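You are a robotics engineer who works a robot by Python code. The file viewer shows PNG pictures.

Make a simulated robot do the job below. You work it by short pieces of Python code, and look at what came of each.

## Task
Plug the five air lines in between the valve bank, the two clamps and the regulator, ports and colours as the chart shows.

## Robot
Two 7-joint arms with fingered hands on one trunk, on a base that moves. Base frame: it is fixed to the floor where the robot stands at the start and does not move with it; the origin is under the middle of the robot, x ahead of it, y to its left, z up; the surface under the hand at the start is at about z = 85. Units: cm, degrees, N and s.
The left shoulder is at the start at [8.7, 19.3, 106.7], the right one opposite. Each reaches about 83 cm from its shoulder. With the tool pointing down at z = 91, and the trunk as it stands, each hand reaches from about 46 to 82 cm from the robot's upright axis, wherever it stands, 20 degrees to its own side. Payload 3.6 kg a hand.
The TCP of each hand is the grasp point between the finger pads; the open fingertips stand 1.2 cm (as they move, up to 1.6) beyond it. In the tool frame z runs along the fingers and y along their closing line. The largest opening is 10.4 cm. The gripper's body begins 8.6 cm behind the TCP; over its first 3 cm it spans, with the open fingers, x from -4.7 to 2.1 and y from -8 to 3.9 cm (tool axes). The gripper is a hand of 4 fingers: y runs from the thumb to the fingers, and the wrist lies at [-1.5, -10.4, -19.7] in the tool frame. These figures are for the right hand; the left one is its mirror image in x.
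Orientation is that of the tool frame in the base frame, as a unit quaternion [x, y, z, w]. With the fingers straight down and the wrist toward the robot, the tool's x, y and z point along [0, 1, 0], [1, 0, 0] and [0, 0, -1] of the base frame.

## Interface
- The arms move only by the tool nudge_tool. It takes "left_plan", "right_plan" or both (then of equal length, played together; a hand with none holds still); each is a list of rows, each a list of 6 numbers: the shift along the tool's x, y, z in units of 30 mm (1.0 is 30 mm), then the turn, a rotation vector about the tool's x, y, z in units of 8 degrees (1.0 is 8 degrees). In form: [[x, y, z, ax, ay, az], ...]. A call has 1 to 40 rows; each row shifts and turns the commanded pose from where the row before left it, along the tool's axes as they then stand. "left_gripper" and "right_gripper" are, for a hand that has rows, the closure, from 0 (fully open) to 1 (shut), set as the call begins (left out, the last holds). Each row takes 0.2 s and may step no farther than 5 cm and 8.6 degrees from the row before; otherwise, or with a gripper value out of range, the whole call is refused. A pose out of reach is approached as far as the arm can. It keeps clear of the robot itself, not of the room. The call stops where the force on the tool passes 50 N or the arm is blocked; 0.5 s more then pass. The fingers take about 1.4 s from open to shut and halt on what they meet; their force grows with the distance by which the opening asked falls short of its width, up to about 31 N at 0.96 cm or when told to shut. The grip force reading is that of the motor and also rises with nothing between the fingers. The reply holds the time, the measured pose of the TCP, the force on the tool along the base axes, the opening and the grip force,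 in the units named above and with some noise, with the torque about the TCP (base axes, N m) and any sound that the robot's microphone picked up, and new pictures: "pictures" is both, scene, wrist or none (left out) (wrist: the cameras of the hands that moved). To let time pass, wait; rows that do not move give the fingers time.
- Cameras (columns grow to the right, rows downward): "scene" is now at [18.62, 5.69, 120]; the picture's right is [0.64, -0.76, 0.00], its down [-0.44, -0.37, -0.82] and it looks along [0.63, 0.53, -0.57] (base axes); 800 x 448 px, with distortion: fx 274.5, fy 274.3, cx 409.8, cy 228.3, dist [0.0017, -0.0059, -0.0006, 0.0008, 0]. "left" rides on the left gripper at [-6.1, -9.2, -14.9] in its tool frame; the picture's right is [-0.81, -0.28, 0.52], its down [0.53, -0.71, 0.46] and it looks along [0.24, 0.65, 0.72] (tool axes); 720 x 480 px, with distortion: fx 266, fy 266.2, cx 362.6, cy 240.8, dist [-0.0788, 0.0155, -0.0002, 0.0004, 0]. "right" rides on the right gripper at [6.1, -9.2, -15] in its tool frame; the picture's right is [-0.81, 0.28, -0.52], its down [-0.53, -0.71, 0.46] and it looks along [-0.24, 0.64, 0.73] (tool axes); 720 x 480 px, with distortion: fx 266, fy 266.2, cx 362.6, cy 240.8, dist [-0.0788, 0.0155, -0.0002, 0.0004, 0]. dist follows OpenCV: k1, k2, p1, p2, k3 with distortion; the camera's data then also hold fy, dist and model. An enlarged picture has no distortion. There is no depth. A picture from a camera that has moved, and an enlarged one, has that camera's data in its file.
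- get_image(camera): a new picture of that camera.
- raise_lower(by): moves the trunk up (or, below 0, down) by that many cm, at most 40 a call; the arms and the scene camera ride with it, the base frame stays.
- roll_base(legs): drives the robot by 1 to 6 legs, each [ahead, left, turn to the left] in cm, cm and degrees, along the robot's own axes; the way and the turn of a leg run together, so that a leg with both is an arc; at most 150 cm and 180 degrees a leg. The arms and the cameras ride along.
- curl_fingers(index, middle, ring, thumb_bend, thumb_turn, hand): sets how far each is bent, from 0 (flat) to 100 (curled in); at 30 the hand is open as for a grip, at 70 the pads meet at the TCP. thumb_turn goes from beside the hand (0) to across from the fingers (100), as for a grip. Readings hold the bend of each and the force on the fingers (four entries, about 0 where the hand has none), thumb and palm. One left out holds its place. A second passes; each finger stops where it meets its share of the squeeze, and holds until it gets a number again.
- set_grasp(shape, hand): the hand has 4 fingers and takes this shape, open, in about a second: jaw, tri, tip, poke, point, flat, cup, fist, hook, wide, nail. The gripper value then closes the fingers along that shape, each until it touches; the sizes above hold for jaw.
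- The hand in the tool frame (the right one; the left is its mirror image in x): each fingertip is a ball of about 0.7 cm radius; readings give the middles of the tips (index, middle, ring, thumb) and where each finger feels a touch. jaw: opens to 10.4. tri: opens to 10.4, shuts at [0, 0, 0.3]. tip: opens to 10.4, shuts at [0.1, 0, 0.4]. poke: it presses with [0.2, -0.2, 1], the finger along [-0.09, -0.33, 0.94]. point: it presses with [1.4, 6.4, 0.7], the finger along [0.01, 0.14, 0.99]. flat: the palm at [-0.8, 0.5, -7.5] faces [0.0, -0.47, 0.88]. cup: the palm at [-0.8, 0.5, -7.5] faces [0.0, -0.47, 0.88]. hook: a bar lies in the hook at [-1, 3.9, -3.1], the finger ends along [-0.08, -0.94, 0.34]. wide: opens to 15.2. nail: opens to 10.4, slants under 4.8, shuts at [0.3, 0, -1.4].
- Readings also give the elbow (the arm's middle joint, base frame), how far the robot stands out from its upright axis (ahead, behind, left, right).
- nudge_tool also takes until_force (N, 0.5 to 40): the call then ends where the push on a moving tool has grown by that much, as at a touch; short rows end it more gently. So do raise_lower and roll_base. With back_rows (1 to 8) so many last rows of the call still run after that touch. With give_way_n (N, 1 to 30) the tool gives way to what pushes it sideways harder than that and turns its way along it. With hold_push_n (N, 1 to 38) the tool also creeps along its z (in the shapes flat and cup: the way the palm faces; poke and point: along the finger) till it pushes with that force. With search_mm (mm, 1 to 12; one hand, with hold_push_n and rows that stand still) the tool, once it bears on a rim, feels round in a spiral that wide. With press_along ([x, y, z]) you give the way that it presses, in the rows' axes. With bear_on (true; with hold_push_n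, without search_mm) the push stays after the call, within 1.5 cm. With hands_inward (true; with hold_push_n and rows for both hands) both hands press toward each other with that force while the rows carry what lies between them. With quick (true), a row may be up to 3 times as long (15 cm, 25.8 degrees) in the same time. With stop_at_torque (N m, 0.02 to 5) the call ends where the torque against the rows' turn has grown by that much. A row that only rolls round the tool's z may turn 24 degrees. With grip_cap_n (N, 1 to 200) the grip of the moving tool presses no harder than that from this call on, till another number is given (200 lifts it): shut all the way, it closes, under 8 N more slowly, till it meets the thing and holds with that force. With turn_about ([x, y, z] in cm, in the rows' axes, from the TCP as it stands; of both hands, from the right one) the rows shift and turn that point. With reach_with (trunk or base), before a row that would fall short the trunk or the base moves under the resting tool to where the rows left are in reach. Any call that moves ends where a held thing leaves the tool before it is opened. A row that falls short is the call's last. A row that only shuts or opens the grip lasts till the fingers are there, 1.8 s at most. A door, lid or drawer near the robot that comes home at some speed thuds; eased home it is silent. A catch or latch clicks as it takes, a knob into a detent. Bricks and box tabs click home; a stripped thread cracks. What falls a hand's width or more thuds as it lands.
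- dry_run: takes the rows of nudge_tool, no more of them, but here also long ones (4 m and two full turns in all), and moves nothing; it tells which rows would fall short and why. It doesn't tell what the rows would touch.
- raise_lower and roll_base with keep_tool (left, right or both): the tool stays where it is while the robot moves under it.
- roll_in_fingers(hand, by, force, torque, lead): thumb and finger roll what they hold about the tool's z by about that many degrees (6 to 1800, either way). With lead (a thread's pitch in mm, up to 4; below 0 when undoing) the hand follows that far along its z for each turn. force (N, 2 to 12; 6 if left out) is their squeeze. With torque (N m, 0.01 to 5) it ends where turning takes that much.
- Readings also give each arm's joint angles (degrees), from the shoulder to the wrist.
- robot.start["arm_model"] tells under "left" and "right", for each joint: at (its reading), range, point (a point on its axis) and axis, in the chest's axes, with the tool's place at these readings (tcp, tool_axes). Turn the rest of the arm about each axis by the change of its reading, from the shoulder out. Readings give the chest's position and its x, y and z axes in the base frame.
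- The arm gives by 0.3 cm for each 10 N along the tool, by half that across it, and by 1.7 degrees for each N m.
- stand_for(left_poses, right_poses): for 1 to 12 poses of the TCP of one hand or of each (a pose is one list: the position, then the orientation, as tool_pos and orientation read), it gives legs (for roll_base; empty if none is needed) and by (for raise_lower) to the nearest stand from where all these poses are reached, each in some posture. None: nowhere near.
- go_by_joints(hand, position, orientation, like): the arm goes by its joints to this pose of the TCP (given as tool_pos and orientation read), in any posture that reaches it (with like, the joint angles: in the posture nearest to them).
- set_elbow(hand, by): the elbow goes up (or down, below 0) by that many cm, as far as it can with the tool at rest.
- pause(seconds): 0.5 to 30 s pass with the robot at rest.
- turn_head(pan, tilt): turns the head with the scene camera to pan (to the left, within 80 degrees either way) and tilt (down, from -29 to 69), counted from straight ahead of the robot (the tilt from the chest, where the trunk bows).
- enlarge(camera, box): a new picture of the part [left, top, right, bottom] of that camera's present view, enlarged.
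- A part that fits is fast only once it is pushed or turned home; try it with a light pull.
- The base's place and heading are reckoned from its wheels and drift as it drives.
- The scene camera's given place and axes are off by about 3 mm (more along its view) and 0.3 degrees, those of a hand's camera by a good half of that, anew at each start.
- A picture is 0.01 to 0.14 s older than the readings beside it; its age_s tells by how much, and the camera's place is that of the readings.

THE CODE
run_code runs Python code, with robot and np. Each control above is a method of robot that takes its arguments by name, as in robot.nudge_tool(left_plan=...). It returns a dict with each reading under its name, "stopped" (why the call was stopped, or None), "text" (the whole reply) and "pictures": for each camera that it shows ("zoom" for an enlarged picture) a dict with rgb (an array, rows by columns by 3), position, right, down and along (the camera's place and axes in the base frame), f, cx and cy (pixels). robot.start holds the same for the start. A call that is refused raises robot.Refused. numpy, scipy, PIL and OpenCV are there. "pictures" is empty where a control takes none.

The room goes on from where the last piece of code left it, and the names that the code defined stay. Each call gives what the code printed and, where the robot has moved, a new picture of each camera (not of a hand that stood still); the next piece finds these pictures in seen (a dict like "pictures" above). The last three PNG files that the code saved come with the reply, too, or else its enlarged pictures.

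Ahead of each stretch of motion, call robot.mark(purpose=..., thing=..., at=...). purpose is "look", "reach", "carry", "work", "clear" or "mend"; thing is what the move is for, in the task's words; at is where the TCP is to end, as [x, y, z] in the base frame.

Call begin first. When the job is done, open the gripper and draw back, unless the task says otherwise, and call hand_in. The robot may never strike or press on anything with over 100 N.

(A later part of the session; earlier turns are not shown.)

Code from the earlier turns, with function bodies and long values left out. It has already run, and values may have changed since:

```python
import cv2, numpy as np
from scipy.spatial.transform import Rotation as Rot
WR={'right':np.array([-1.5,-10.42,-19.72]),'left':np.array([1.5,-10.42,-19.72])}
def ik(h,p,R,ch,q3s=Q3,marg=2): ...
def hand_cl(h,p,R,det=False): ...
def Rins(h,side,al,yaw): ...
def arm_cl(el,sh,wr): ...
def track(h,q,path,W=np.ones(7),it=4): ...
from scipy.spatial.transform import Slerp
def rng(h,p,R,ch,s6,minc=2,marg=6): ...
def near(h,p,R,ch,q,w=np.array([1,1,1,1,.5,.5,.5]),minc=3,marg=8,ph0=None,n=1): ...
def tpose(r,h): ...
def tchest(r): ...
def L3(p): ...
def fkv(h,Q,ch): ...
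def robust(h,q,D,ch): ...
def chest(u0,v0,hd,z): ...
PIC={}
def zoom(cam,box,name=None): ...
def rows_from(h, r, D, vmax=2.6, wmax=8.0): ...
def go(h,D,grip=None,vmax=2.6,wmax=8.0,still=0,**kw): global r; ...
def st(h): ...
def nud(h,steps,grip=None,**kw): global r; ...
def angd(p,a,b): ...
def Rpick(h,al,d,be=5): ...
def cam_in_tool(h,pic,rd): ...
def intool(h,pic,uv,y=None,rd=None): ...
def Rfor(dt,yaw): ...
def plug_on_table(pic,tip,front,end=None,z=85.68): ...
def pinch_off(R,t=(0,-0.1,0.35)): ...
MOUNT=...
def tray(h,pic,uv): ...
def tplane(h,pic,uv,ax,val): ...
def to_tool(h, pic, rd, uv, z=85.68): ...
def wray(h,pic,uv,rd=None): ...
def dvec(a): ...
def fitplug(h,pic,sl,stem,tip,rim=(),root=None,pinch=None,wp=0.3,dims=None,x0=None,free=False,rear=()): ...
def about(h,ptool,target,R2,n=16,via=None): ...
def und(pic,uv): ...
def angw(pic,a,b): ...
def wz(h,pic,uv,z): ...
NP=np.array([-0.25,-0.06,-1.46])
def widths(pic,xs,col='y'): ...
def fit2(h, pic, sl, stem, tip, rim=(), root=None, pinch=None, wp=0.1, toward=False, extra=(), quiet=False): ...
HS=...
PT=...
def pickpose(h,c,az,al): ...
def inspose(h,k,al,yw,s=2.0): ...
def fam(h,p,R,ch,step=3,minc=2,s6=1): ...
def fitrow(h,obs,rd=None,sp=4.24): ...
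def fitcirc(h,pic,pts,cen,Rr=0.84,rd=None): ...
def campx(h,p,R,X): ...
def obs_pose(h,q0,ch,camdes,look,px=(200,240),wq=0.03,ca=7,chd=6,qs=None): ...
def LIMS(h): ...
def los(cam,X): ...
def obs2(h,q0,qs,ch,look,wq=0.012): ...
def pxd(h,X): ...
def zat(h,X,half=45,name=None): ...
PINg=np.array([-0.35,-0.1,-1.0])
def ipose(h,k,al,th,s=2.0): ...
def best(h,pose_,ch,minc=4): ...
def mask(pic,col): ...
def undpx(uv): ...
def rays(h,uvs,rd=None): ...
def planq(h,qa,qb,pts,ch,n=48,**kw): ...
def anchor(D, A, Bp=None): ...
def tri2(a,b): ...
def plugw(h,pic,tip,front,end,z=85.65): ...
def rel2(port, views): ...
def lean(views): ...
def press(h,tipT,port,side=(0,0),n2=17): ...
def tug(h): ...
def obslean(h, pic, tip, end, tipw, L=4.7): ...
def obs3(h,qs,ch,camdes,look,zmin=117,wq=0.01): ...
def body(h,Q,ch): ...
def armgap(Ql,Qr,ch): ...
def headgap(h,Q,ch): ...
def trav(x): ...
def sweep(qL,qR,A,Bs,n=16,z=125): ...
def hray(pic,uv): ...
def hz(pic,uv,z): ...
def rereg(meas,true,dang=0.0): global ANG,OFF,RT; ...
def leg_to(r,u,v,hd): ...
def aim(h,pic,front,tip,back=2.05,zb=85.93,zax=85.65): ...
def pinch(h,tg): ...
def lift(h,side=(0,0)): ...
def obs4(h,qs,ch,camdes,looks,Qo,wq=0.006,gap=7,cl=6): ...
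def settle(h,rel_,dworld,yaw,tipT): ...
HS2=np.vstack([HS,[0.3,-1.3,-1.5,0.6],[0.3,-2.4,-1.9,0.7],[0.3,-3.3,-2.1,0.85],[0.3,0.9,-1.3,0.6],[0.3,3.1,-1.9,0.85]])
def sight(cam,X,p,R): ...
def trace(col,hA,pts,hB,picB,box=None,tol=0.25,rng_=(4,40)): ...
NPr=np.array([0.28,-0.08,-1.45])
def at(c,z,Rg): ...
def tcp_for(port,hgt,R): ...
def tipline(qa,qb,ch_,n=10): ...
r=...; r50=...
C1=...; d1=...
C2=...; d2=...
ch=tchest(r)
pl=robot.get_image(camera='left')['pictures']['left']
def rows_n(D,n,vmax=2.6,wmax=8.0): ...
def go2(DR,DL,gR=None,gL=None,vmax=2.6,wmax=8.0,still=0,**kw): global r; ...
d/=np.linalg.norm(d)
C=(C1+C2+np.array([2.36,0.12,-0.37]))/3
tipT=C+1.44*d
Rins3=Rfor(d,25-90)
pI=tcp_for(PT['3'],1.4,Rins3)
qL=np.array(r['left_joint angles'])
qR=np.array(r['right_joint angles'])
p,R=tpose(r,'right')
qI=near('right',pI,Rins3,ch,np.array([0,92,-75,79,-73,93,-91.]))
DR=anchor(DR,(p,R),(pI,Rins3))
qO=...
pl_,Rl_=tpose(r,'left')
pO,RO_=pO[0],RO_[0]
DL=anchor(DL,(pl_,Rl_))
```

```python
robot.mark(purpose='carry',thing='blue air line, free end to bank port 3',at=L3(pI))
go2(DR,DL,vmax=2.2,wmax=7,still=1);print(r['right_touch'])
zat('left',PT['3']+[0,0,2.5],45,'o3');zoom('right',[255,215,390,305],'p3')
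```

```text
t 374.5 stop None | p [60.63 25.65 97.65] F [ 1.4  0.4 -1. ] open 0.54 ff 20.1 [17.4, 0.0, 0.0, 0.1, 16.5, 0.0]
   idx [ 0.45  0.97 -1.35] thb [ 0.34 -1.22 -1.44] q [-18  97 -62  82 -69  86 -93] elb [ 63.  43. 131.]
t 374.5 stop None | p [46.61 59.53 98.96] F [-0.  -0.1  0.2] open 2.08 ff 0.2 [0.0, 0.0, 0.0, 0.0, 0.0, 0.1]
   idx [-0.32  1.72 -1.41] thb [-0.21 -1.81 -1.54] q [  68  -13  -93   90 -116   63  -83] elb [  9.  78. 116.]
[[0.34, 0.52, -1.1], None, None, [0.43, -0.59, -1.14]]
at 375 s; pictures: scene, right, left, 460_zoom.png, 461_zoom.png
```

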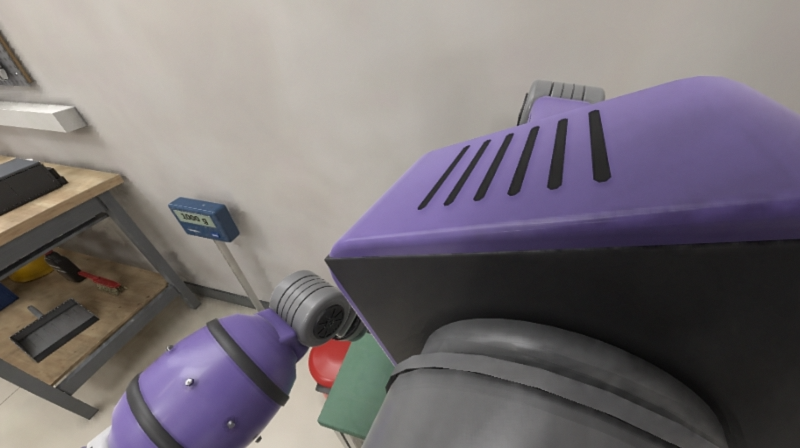

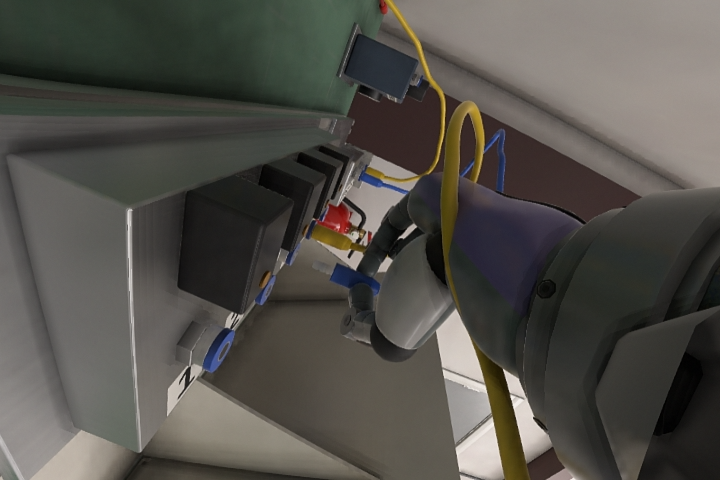

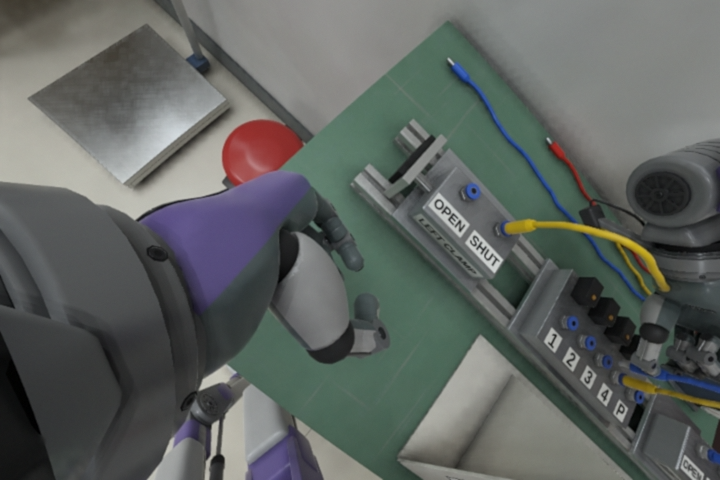

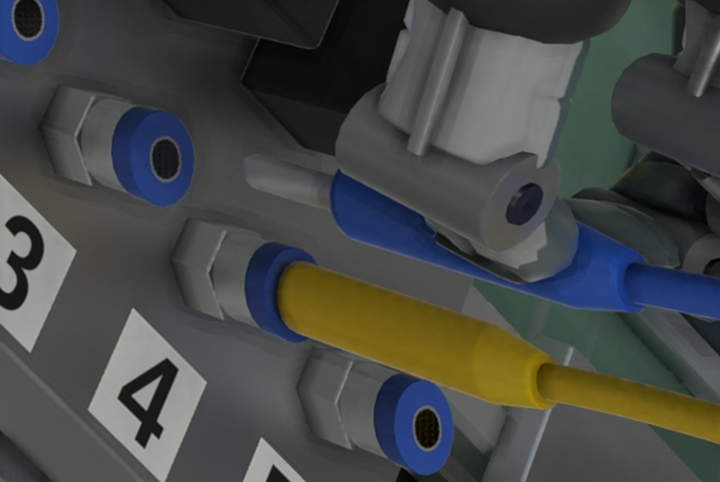

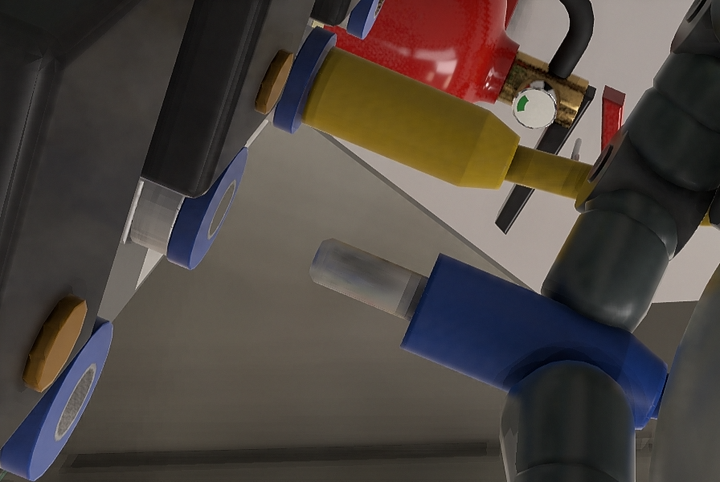

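```python
rl=rel2(PT['3'],[('right',PIC['p3'],(222,210),[(318,260),(421,300)]),('left',PIC['o3'],(165,158),[(250,172),(352,203)])])
dw=lean([('right',PIC['p3'],(318,260),(660,396)),('left',PIC['o3'],(250,172),(637,284))])
dy=lean([('right',PIC['p3'],(310,78),(512,162)),('left',PIC['o3'],(295,298),(541,384))])
obslean('left',PIC['o3'],(250,172),(637,284),PT['3']+rl[0])
obslean('left',PIC['o3'],(293,297),(541,384),PT['4'],L=3.26)
p,R=tpose(r,'right');print('model',p+R@tipT-PT['3'],R@d)
```

```text
rel [0.07 0.3  1.36] miss 0.01
  rel [0.07 0.24 2.71] miss 0.03
  planes meet at 58 deg; side leans [np.float64(1.3), np.float64(-0.0)] [[-0.83  0.55  0.02]
 [-0.91 -0.42 -0.  ]]
  dir [-0.01  0.02 -1.  ]
  planes meet at 49 deg; side leans [np.float64(0.7), np.float64(-0.9)] [[-0.89  0.45  0.01]
 [-0.93 -0.37 -0.02]]
  dir [ 0.    0.03 -1.  ]
obs dir [ 0.01 -0.02 -1.  ]
obs dir [ 0.01  0.02 -1.  ]
model [-0.14 -0.01  1.4 ] [-0.  0. -1.]
at 375 s; pictures: none, as the robot has not moved
```

```python
port,d=settle('right',rl[0],[0,0.005,-1],25-90,tipT)
zat('left',PT['3']+[0,0,1.5],30,'o3');zoom('right',[255,215,390,305],'p3')
```

```text
t 375.2 stop None | p [60.65 25.4  96.68] F [ 0.1 -0.  -0.2] open 0.54 ff 20.0 [17.6, 0.0, 0.1, 0.0, 16.5, 0.0]
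   idx [ 0.45  0.97 -1.35] thb [ 0.34 -1.22 -1.44] q [-18  94 -61  80 -70  86 -93] elb [ 63.  43. 130.]
port [61.39 25.52 92.66] tip [0.07 0.05 0.39]
at 375 s; pictures: scene, right, 464_zoom.png, 465_zoom.png
```

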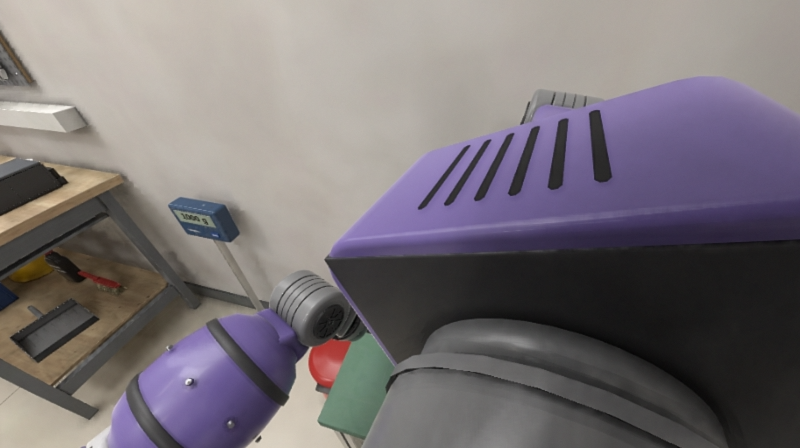

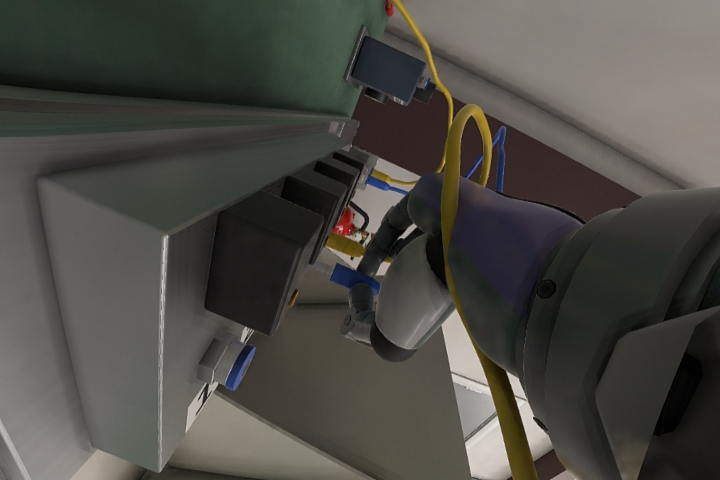

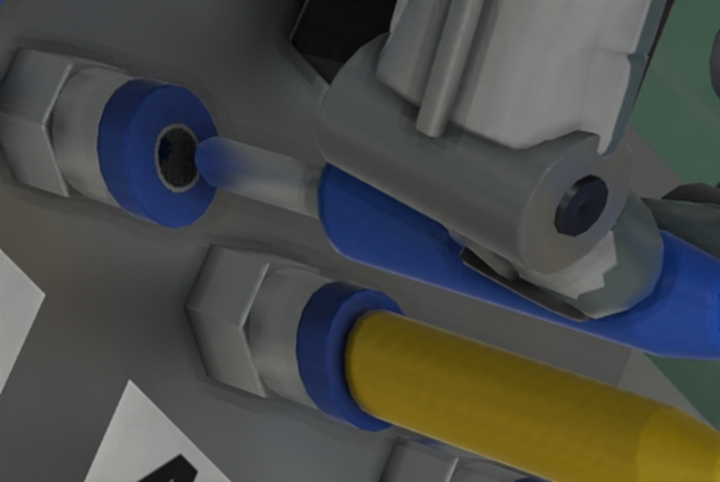

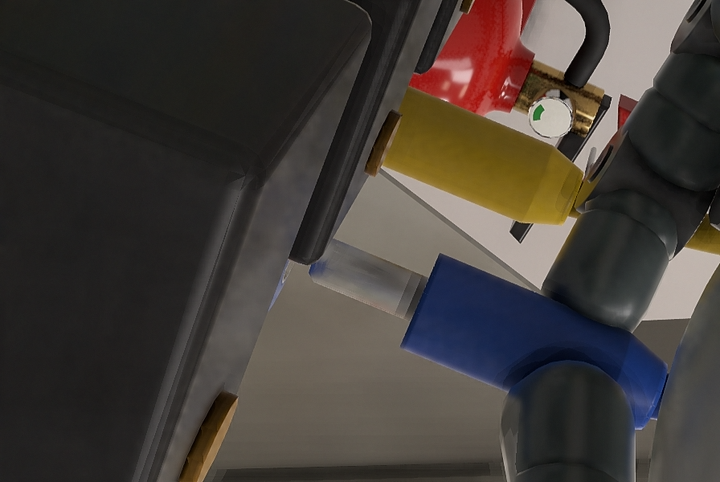

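```python
robot.mark(purpose='work',thing='blue air line into bank port 3',at=L3(tpose(r,'right')[0]-[0,0,1.8]))
hd_=press('right',tipT,port,side=(-0.08,-0.05))
zat('left',PT['3']+[0,0,1.5],30,'o3')
```

```text
t 376.8 stop None | p [60.54 25.37 95.95] F [-0.6  0.3  2.6] open 0.53 ff 20.5 [18.9, 0.0, 0.0, 0.0, 17.7, 0.0]
   idx [ 0.45  0.97 -1.35] thb [ 0.34 -1.22 -1.44] q [-18  93 -60  79 -71  87 -93] elb [ 63.  42. 130.]
depth 0.34 [-0.03  0.02]
t 380.5 stop None | p [60.61 25.32 94.2 ] F [-1.7  2.  16.4] open 0.5 ff 20.2 [18.1, 0.0, 0.0, 0.0, 20.0, 0.0]
   idx [ 0.36  0.89 -1.28] thb [ 0.1  -1.22 -1.47] q [-16  89 -59  75 -74  89 -92] elb [ 63.  42. 127.]
heard snap [[0.01, 0.44, -0.99], None, None, [0.28, -0.71, -1.16]]
depth 2.09 [ 0.04 -0.05]
at 380 s; pictures: scene, right, 469_zoom.png
```

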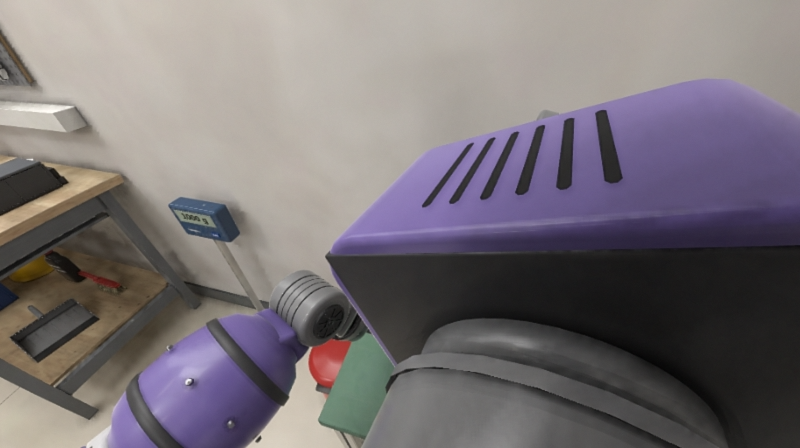

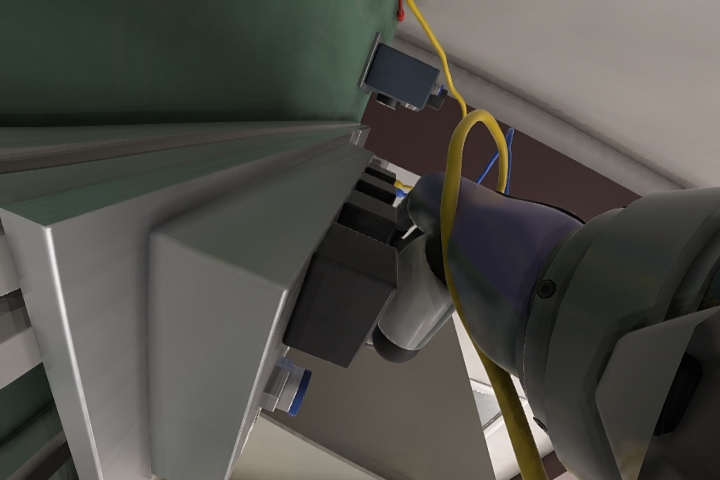

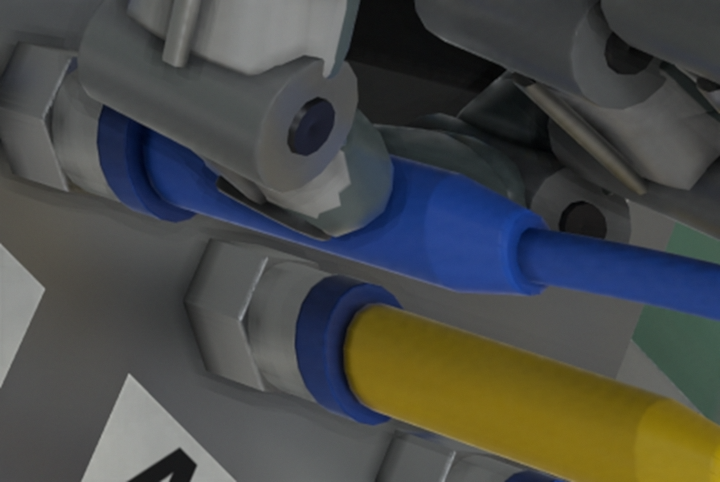

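```python
print(tug('right'));zat('left',PT['3']+[0,0,1.5],30,'o3')
```

```text
t 381.4 stop None | p [60.56 25.37 94.37] F [0.7 1.6 1.3] open 0.49 ff 19.7 [19.1, 0.0, 0.0, 0.0, 18.7, 0.0]
   idx [ 0.36  0.89 -1.28] thb [ 0.39 -1.17 -1.57] q [-17  90 -59  76 -73  88 -92] elb [ 63.  42. 128.]
t 382.9 stop stopped in row 5 (right hand): the force on the tool changed by as much as was asked; the commanded pose now lies on the row's line, as far along as the tool got | p [60.41 25.37 94.64] F [-0.4  1.6 -0.4] open 0.46 ff 20.0 [18.8, 0.0, 0.0, 0.0, 19.0, 0.0]
   idx [ 0.36  0.89 -1.28] thb [ 0.42 -1.19 -1.5 ] q [-17  90 -59  76 -73  88 -92] elb [ 63.  42. 128.]
heard None
stopped in row 5 (right hand): the force on the tool changed by as much as was asked; the commanded pose now lies on the row's line, as far along as the tool got
at 383 s; pictures: scene, right, 473_zoom.png
```

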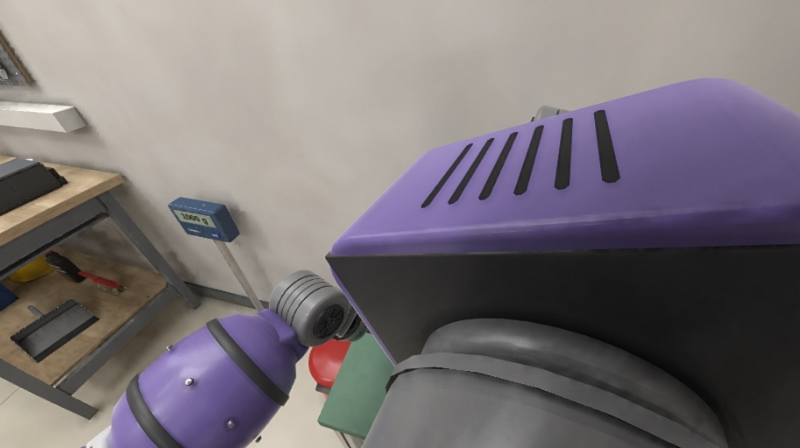

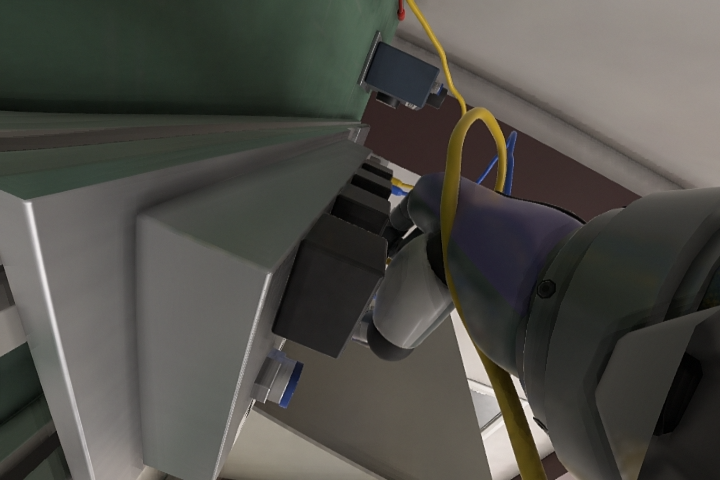

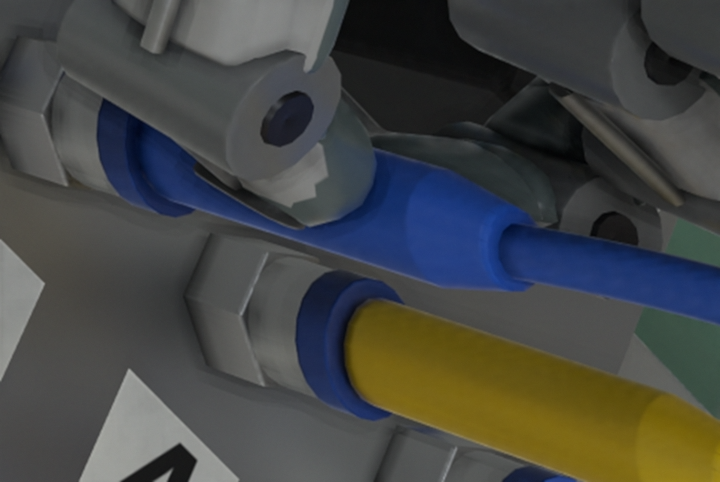

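```python
zoom('left',[425,45,500,95],'b2');zoom('left',[520,120,620,220],'red')
print(wz('left',PIC['o3'],(150,155),92.63))
```

```text
[61.47 26.48 92.63]
at 383 s; pictures: 475_zoom.png, 476_zoom.png
```

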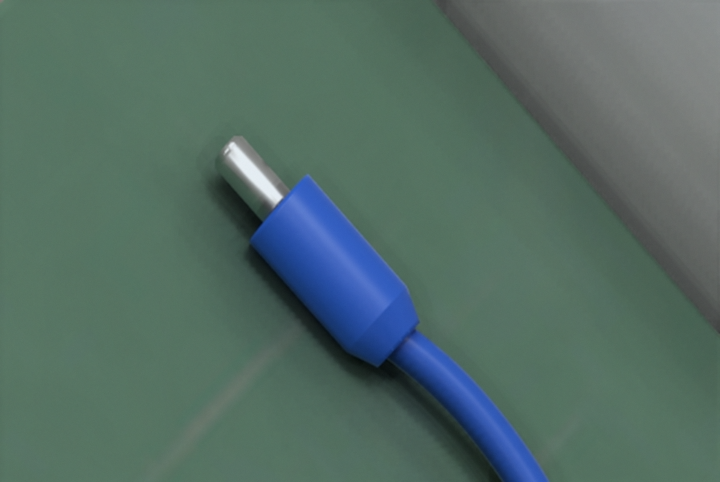

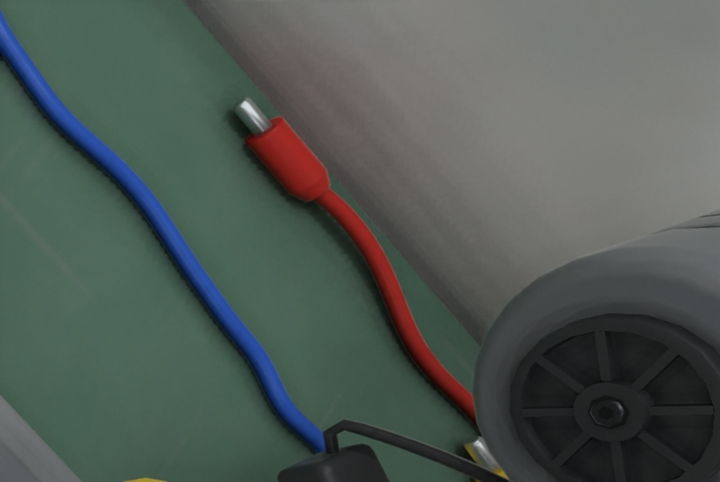

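```python
fB,dB,azB=plugw('left',PIC['b2'],(229,147),(279,207),(400,347))
fRd,dRd,azRd=plugw('left',PIC['red'],(243,103),(266,134),(320,194))
print(np.round(wz('left',PIC['o3'],(172,157),92.63)-PT['3'],2))
for uv in((134,196),(163,210),(286,240),(311,252)):
    o,w=rays('right',[uv],r50);X=o+w[0]*(85.65-o[2])/w[0][2];print(uv,X+[-0.57,0.14,0]*np.ones(3)*0)
ch=tchest(r);print(ch[0]);print(NP,NPr)
c=fB-2.05*dB;c[2]=85.95
for be in(0,5,-6):
    Rp=Rpick('right',15,dB,be);pp_=c-Rp@NPr
    for s6 in(1,-1): print(be,s6,rng('right',pp_,Rp,ch,s6),np.round(hand_cl('right',pp_,Rp,True),1).min())
```

```text
tip [83.38 68.97 85.65] front [83.32 67.62 85.65] end [83.27 64.36 85.65] az 88.7 len 1.35 4.61
tip [88.33 48.05 85.65] front [88.18 46.6  85.65] end [88.26 43.45 85.65] az 89.2 len 1.45 4.60
[0.07 0.34 0.  ]
(134, 196) [83.01 68.8  85.65]
(163, 210) [83.19 64.55 85.65]
(286, 240) [87.98 48.07 85.65]
(311, 252) [88.16 43.88 85.65]
[ 12.9   48.94 131.16]
[-0.25 -0.06 -1.46] [ 0.28 -0.08 -1.45]
0 1 (np.float64(190.4401193457098), array([ 71.98,  19.84, 123.  ,  76.98, 154.18,  42.96, 129.5 ,  49.48,  69.48, 116.99])) 0.7
0 -1 (np.float64(355.26271650141393), array([ 45.42,  11.37,  93.  ,  76.98, -15.12, -53.56, -13.83,  44.4 ,  63.52, 106.99])) 0.7
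5 1 (np.float64(207.4813987576074), array([ 67.93,  19.81, 117.  ,  74.16, 147.87,  48.17, 142.77,  49.43,  68.52, 115.51])) 0.5
5 -1 (np.float64(355.1938671619745), array([ 46.6 ,  14.28,  93.  ,  74.16, -18.68, -58.14, -11.49,  45.92,  63.41, 107.75])) 0.5
-6 1 (0, None) 0.5
-6 -1 (np.float64(355.3774467104496), array([ 51.86,   9.26, 102.  ,  79.4 , -12.11, -45.89, -28.53,  43.7 ,  66.15, 108.63])) 0.5
at 383 s; pictures: none, as the robot has not moved
```

```python
for be in(-5,0,5,10):
    Rp=Rpick('right',15,dB,be);pp_=c-Rp@NPr
    o=ik('right',pp_,Rp,ch,np.arange(-140,0,6.),2)
    Q,sh,wr=o;cl=arm_cl(Q[:,7:],sh,wr);m=(Q[:,5]>0)&(Q[:,4]<0)
    print(be);print(np.round(np.c_[Q[m],cl[m]]).astype(int))
```

```text
-5
[]
0
[[  86   83 -140   77 -160   27  -29   63   47  127    9]
 [  81   83 -134   77 -159   27  -30   63   47  127    9]
 [  76   84 -128   77 -158   28  -32   63   46  127    9]
 [  71   84 -122   77 -158   28  -34   63   46  127    9]
 [  66   84 -116   77 -158   28  -35   63   46  127    9]
 [  61   85 -110   77 -157   28  -36   63   45  127    9]
 [  55   85 -104   77 -157   28  -37   63   45  127    9]
 [  50   85  -98   77 -157   29  -38   63   45  126    9]
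 [  45   85  -92   77 -157   29  -39   63   45  126    9]
 [  39   85  -86   77 -156   29  -40   63   45  126    9]
 [  34   85  -80   77 -156   29  -41   63   45  126    9]
 [  28   85  -74   77 -156   30  -42   63   44  126    9]
 [  23   85  -68   77 -156   30  -43   63   44  126    9]
 [  18   84  -62   77 -155   30  -44   63   44  126    9]
 [  13   84  -56   77 -155   30  -45   63   44  125    9]
 [   8   84  -50   77 -155   31  -47   63   43  125    9]
 [   3   83  -44   77 -155   31  -48   63   43  125    9]
 [  -2   82  -38   77 -154   31  -50   63   43  125    9]
 [  -7   81  -32   77 -154   32  -52   62   42  124    9]
 [ -11   80  -26   77 -154   33  -55   62   42  124    9]
 [ -15   79  -20   77 -153   33  -58   62   42  123    8]
 [ -18   76  -14   77 -153   35  -62   62   41  122    7]
 [ -20   74   -8   77 -153   36  -66   61   40  121    6]
 [ -21   70   -2   77 -153   38  -72   60   39  120    5]]
5
[[  87   83 -140   74 -146   21  -41   63   47  128   10]
 [  82   84 -134   74 -145   21  -43   63   46  127   10]
 [  77   84 -128   74 -145   22  -45   63   46  127   10]
 [  72   84 -122   74 -144   22  -46   63   46  127   10]
 [  67   85 -116   74 -144   23  -48   63   46  127   10]
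 [  62   85 -110   74 -144   23  -49   63   45  127   10]
 [  56   85 -104   74 -143   23  -50   63   45  127   10]
 [  51   85  -98   74 -143   24  -51   63   45  127   10]
 [  46   85  -92   74 -143   24  -52   63   45  126   10]
 [  40   85  -86   74 -142   24  -53   63   45  126   10]
 [  35   85  -80   74 -142   25  -54   63   45  126   10]
 [  30   85  -74   74 -142   25  -55   63   44  126   10]
 [  24   85  -68   74 -142   25  -56   63   44  126   10]
 [  19   85  -62   74 -141   26  -57   63   44  126   10]
 [  14   84  -56   74 -141   26  -58   63   44  126   10]
 [   9   84  -50   74 -141   26  -59   63   44  125   10]
 [   4   83  -44   74 -141   27  -61   63   43  125   10]
 [  -1   83  -38   74 -140   28  -62   63   43  125   10]
 [  -6   82  -32   74 -140   28  -64   63   43  124    9]
 [ -10   81  -26   74 -140   29  -66   62   42  124    9]
 [ -14   79  -20   74 -140   30  -69   62   42  123    8]
 [ -17   77  -14   74 -140   32  -73   62   41  123    8]
 [ -19   74   -8   74 -140   34  -77   61   40  122    7]
 [ -20   71   -2   74 -141   36  -82   61   40  120    5]]
10
[[  88   83 -140   71 -125   16  -61   63   47  128   12]
 [  83   83 -134   71 -124   17  -63   63   47  127   12]
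 [  78   84 -128   71 -124   18  -65   63   46  127   12]
 [  73   84 -122   71 -124   18  -66   63   46  127   12]
 [  68   84 -116   71 -123   19  -67   63   46  127   12]
 [  63   85 -110   71 -123   19  -68   63   46  127   12]
 [  57   85 -104   71 -123   20  -69   63   45  127   12]
 [  52   85  -98   71 -123   20  -70   63   45  127   12]
 [  47   85  -92   71 -123   21  -70   63   45  126   11]
 [  41   85  -86   71 -123   21  -71   63   45  126   11]
 [  36   85  -80   71 -123   22  -72   63   45  126   11]
 [  31   85  -74   71 -123   22  -73   63   45  126   11]
 [  26   85  -68   71 -123   23  -74   63   44  126   11]
 [  20   84  -62   71 -123   23  -74   63   44  126   11]
 [  15   84  -56   71 -123   24  -75   63   44  125   10]
 [  10   84  -50   71 -123   24  -76   63   44  125   10]
 [   5   83  -44   71 -123   25  -77   63   43  125   10]
 [   1   82  -38   71 -123   26  -79   63   43  125   10]
 [  -4   82  -32   71 -124   27  -80   63   43  124    9]
 [  -8   80  -26   71 -124   28  -82   62   42  124    9]
 [ -11   79  -20   71 -124   29  -84   62   42  123    8]
 [ -14   77  -14   71 -125   31  -87   62   41  123    8]
 [ -16   74   -8   71 -126   34  -90   61   41  122    7]
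 [ -17   71   -2   71 -128   36  -94   61   40  120    5]]
at 383 s; pictures: none, as the robot has not moved
```

```python
def leave(h,qT,target,via,ch,back=2.3,up=0.9):
    p,R=tpose(r,h);q=np.array(r[h+'_joint angles']);p1=p-R[:,2]*back+[0,0,up]
    q1=track(h,q,[(p+(p1-p)*f,R,ch) for f in(.5,1)])[-1,:7]
    D,Q=planq(h,q1,qT,[p1]+via+[target[0]],ch);D=anchor(D,(p1,R),target)
    return [(p+(p1-p)*f,R) for f in(0,.25,.5,.75)]+D,Q
Rp=Rpick('right',15,dB,2);pk=c-Rp@NPr;hv=pk+[0,0,3.0]
qH=near('right',hv,Rp,ch,np.array([-5,83,-38,78,-150,30,-58.]));print(hv,np.round(qH))
D,Q=leave('right',qH,(hv,Rp),[[67,29,103],[75,43,104],[82,60,97]],ch)
robust('right',np.array(r['right_joint angles']),D,ch)
for i in range(0,49,6): print(np.round(Q[i]),np.round(D[i+4][0],1))
print(len(rows_from('right',r,D,3.0,8)))
```

```text
[83.31 65.67 87.48] [  -6.   89.  -38.   81. -147.   29.  -50.]
  end [   0   89  -43   81 -147   29  -50] [ 63.  43. 128.] min arm 9.9 hand 0.8 maxerr [0. 0.]
  end [ -14   89  -28   81 -147   29  -50] [ 63.  43. 128.] min arm 9.9 hand 0.8 maxerr [0. 0.]
  end [  20   90  -63   81 -148   29  -49] [ 63.  43. 128.] min arm 9.9 hand 0.8 maxerr [0. 0.]
[-16.  91. -59.  74. -73.  91. -96.] [62.4 26.3 96.1]
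[-15. 102. -57.  83. -78.  93. -92.] [ 66.2  28.2 102.1]
[-13. 109. -54.  90. -84.  90. -87.] [ 69.7  32.5 103.6]
[ -9. 114. -48.  96. -90.  85. -82.] [ 73.3  39.2 103.9]
[ -6. 117. -44. 100. -98.  78. -77.] [ 76.4  45.7 103.6]
[  -4.  116.  -41.  101. -108.   68.  -71.] [ 79.2  52.2 101.7]
[  -4.  111.  -40.   99. -120.   57.  -64.] [81.5 58.1 98.4]
[  -5.  102.  -39.   92. -133.   44.  -57.] [83.  62.6 93.8]
[  -6.   89.  -38.   81. -147.   29.  -50.] [83.3 65.7 87.5]
22
at 383 s; pictures: none, as the robot has not moved
```

```python
robot.mark(purpose='clear',thing='blue air line in bank port 3',at=L3(D[3][0]))
nud('right',[[0,0,0]]*2,grip=0.81)
robot.mark(purpose='reach',thing='second blue air line, left end',at=L3(pk))
go('right',D,vmax=2.8,still=1)
zoom('right',[290,215,440,315],'pk')
```

```text
t 384.4 stop None | p [60.55 25.42 94.52] F [-0.5  0.5  1.3] open 2.07 ff 0.0 [0.1, 0.0, 0.1, 0.0, 0.1, 0.0]
   idx [ 0.27  1.85 -1.42] thb [ 0.28 -1.72 -1.46] q [-17  90 -59  76 -73  88 -92] elb [ 63.  42. 128.]
t 390.0 stop stopped in row 21 (right hand): the force on the tool passed its limit at 53 N (the readings are from after the stop); the commanded pose is now the measured one | p [80.48 56.97 94.14] F [-18.8 -32.8   2. ] open 3.83 ff 0.1 [0.0, 0.0, 0.1, 0.0, 0.0, 0.0]
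   idx [ 0.15  2.65 -1.47] thb [-0.22 -2.52 -1.69] q [  -3  108  -49  100 -134   45  -53] elb [ 63.  45. 138.]
at 390 s; hardest force stop 53 N; pictures: scene, right, left, 479_zoom.png
```

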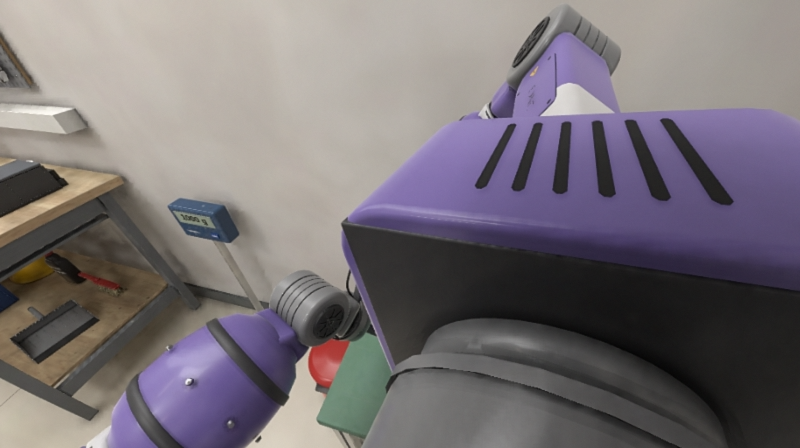

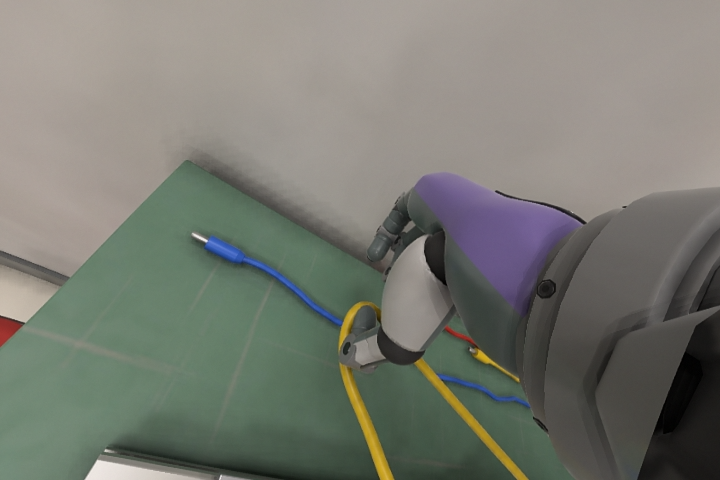

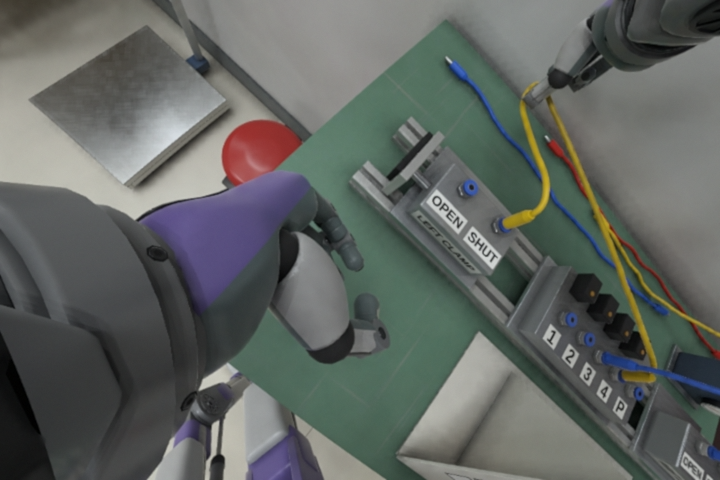

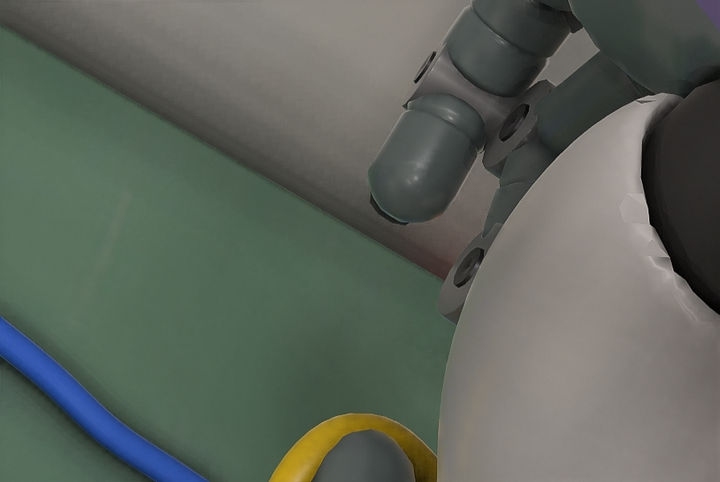

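```python
p,R=tpose(r,'right');tg=p+[-3,-7,1.5]
robot.mark(purpose='mend',thing='yellow air line caught on the thumb',at=L3(tg))
go('right',[(p+(tg-p)*f,R) for f in np.linspace(0,1,5)],grip=0.1,vmax=1.6,still=1)
```

```text
t 391.9 stop None | p [78.   51.34 95.92] F [-0.8  0.3 -0.7] open 9.25 ff 0.0 [0.1, 0.0, 0.0, 0.0, 0.1, 0.0]
   idx [-0.09  5.43  0.22] thb [-0.06 -5.51  0.26] q [   3  116  -64  111 -145   40  -37] elb [ 61.  44. 142.]
at 392 s; pictures: scene, right, left
```

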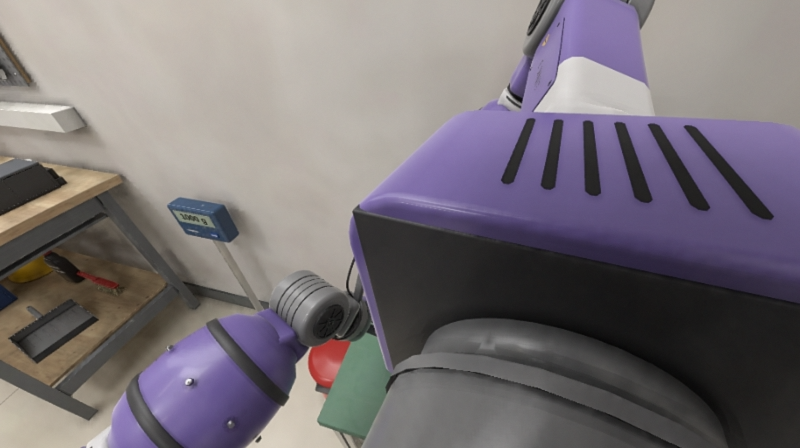

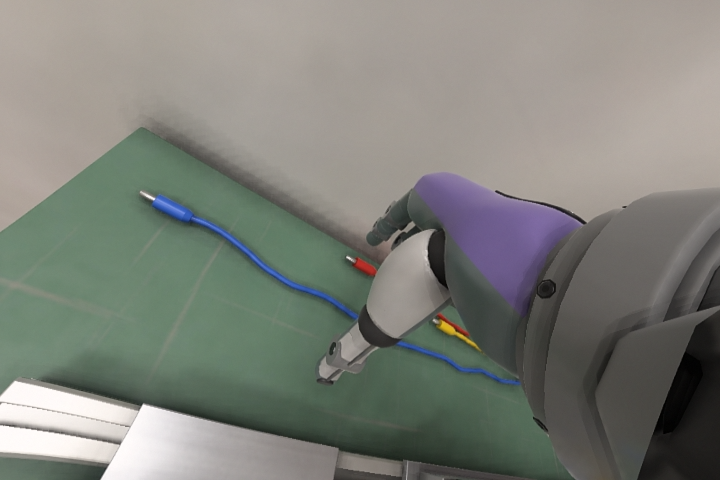

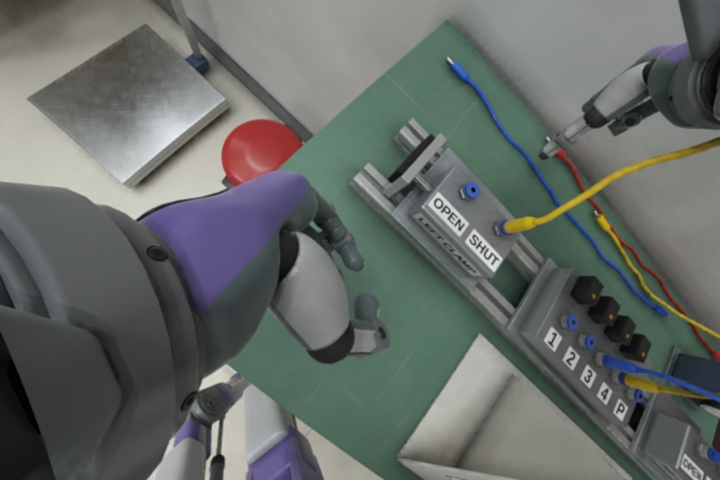

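```python
zat('left',PT['LS']+[0,0,1.5],36,'a');zat('left',PT['4']+[0,0,1.5],40,'b');print(r['heard'] if 'heard' in r else None)
r=robot.pause(seconds=0.5) if False else r
```

```text
None
at 392 s; pictures: 483_zoom.png, 484_zoom.png
```

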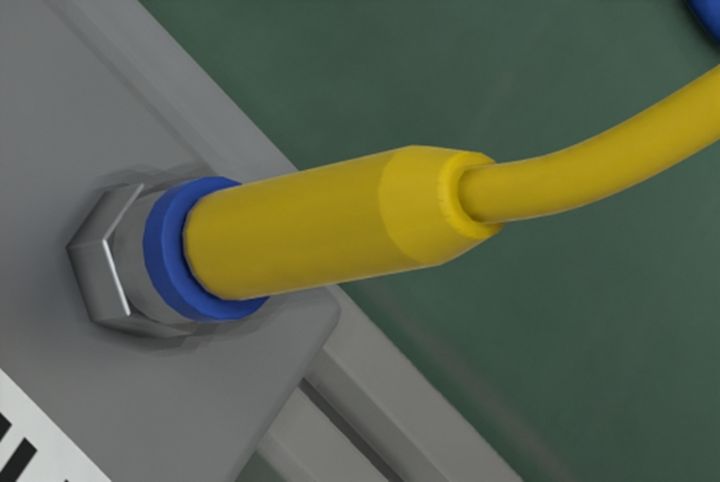

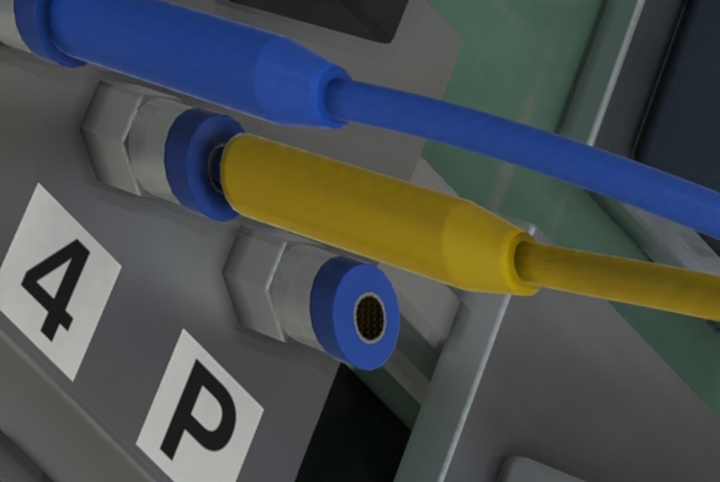

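```python
print(PINg)
ch=tchest(r)
def plug_cl(h,p,R,ports,top=3.3):
    H=HS2.copy()
    if h=='left':H[:,0]*=-1
    X=p+H[:,:3]@R.T;out=9
    for k in ports:
        dz=np.maximum(0,X[:,2]-(PT[k][2]+top-0.5));out=min(out,(np.hypot(np.linalg.norm(X[:,:2]-PT[k][:2],axis=1),dz)-0.64-H[:,3]).min())
    return out
for al in(15,30,45,60):
    for th in(-45,-30,-15,0,15,30,45,60,75):
        R=Rins('right',1,al,th-90);p=PT['4']+[0,0,2.2]-R@NPr
        pc=plug_cl('right',p,R,['3']);hc=hand_cl('right',p,R)
        if pc>-0.3: print(al,th,'plug3 %.1f hand %.1f'%(pc,hc),[ (v,int(best('right',(p,R),chest(13.2,v,79.4,131.2))[0])) for v in(50,42,34,26)])
```

```text
[-0.35 -0.1  -1.  ]
15 -45 plug3 2.1 hand 0.5 [(50, 0), (42, 0), (34, 0), (26, 0)]
15 -30 plug3 1.3 hand 0.6 [(50, 0), (42, 0), (34, 0), (26, 0)]
15 -15 plug3 0.4 hand 0.6 [(50, 0), (42, 18), (34, 0), (26, 0)]
15 60 plug3 -0.2 hand 0.6 [(50, 155), (42, 153), (34, 24), (26, 0)]
15 75 plug3 0.1 hand 0.6 [(50, 9), (42, 0), (34, 0), (26, 0)]
30 -45 plug3 2.1 hand 0.8 [(50, 0), (42, 31), (34, 2), (26, 18)]
30 -30 plug3 1.2 hand 0.9 [(50, 69), (42, 10), (34, 12), (26, 88)]
30 -15 plug3 0.3 hand 1.2 [(50, 17), (42, 85), (34, 87), (26, 117)]
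30 60 plug3 0.2 hand 0.8 [(50, 125), (42, 118), (34, 32), (26, 1)]
30 75 plug3 0.5 hand 0.7 [(50, 0), (42, 0), (34, 0), (26, 0)]
45 -45 plug3 2.0 hand 1.0 [(50, 15), (42, 86), (34, 90), (26, 86)]
45 -30 plug3 1.1 hand 1.1 [(50, 90), (42, 91), (34, 76), (26, 87)]
45 -15 plug3 0.2 hand 1.5 [(50, 98), (42, 90), (34, 91), (26, 99)]
45 30 plug3 -0.2 hand 1.5 [(50, 132), (42, 116), (34, 104), (26, 65)]
45 45 plug3 0.2 hand 1.1 [(50, 109), (42, 94), (34, 76), (26, 61)]
45 60 plug3 0.9 hand 0.9 [(50, 37), (42, 43), (34, 37), (26, 20)]
45 75 plug3 1.4 hand 0.2 [(50, 0), (42, 0), (34, 0), (26, 0)]
60 -45 plug3 1.8 hand 1.2 [(50, 106), (42, 110), (34, 79), (26, 88)]
60 -30 plug3 1.0 hand 1.3 [(50, 104), (42, 107), (34, 85), (26, 90)]
60 -15 plug3 -0.0 hand 1.8 [(50, 113), (42, 105), (34, 103), (26, 92)]
60 30 plug3 0.1 hand 1.7 [(50, 95), (42, 88), (34, 90), (26, 51)]
60 45 plug3 0.9 hand 1.2 [(50, 61), (42, 75), (34, 75), (26, 52)]
60 60 plug3 1.6 hand 1.1 [(50, 0), (42, 0), (34, 0), (26, 0)]
60 75 plug3 2.3 hand -1.6 [(50, 0), (42, 0), (34, 0), (26, 0)]
at 392 s; pictures: none, as the robot has not moved
```

```python
qR=np.array(r['right_joint angles'])
for al,th in((25,-25),(30,-25),(35,-25),(35,-30),(40,-28)):
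    R=Rins('right',1,al,th-90);p=PT['4']+[0,0,2.35]-R@NPr
    print(al,th,'%.1f %.1f'%(plug_cl('right',p,R,['3']),hand_cl('right',p,R)),[ (s,int(x[0]),None if x[1] is None else np.round(x[1]).astype(int).tolist()) for s in(1,-1) for x in[rng('right',p,R,ch,s)]], np.round(near('right',p,R,ch,np.array([-15,95,-60,80,-70,90,-110.]))))
```

```text
25 -25 0.9 1.0 [(1, 65, [-21, 74, -87, 29, -14, 105, -112, 60, 37, 121]), (-1, 23, [-37, 72, -51, 29, 147, -107, 73, 59, 35, 121])] [ -32.   73.  -63.   29.  -26.  106. -108.]
30 -25 0.9 1.1 [(1, 48, [-26, 81, -81, 42, -13, 95, -107, 61, 38, 124]), (-1, 14, [-54, 77, -36, 42, 151, -98, 79, 60, 35, 125])] [ -34.   80.  -69.   42.  -17.   96. -106.]
35 -25 0.9 1.2 [(1, 19, [-18, 86, -93, 51, -8, 87, -106, 62, 39, 126]), (-1, 0, None)] [ -35.   85.  -74.   51.  -11.   87. -104.]
35 -30 1.2 1.1 [(1, 30, [-23, 83, -90, 46, -4, 92, -105, 62, 38, 125]), (-1, 0, None)] [ -36.   83.  -74.   46.   -8.   92. -104.]
40 -28 1.0 1.2 [(1, 6, [-17, 88, -96, 56, -4, 82, -103, 62, 40, 128]), (-1, 0, None)] [ -34.   88.  -78.   56.   -5.   82. -102.]
at 392 s; pictures: none, as the robot has not moved
```

```python
p,R=tpose(r,'right');print('wrist',p+R@WR['right'],'cam',p+R@MOUNT['right'][0])
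D,Q=planq('right',qR,qH,[p,[81.5,60,94],hv],ch);D=anchor(D,(p,R),(hv,Rp));robust('right',qR,D,ch)
robot.mark(purpose='reach',thing='second blue air line, left end',at=L3(pk))
go('right',D,grip=0.8,vmax=2.4,still=1)
zoom('right',[290,215,440,315],'pk')
```

```text
wrist [ 67.13  52.74 115.4 ] cam [ 69.33  59.72 110.12]
  end [   4   89  -46   81 -147   30  -50] [ 63.  43. 128.] min arm 11.9 hand 3.4 maxerr [0. 0.]
  end [   2   89  -44   81 -147   30  -50] [ 63.  43. 128.] min arm 11.9 hand 3.4 maxerr [0. 0.]
  end [ -12   89  -30   81 -147   30  -51] [ 63.  43. 128.] min arm 11.9 hand 3.4 maxerr [0. 0.]
t 394.7 stop None | p [83.35 65.69 87.46] F [ 0.9 -0.2 -0.7] open 2.03 ff 0.1 [0.0, 0.0, 0.0, 0.0, 0.0, 0.0]
   idx [ 0.29  1.72 -1.35] thb [ 0.31 -1.86 -1.49] q [   4   89  -47   81 -147   29  -50] elb [ 63.  43. 128.]
at 395 s; pictures: scene, right, 486_zoom.png
```

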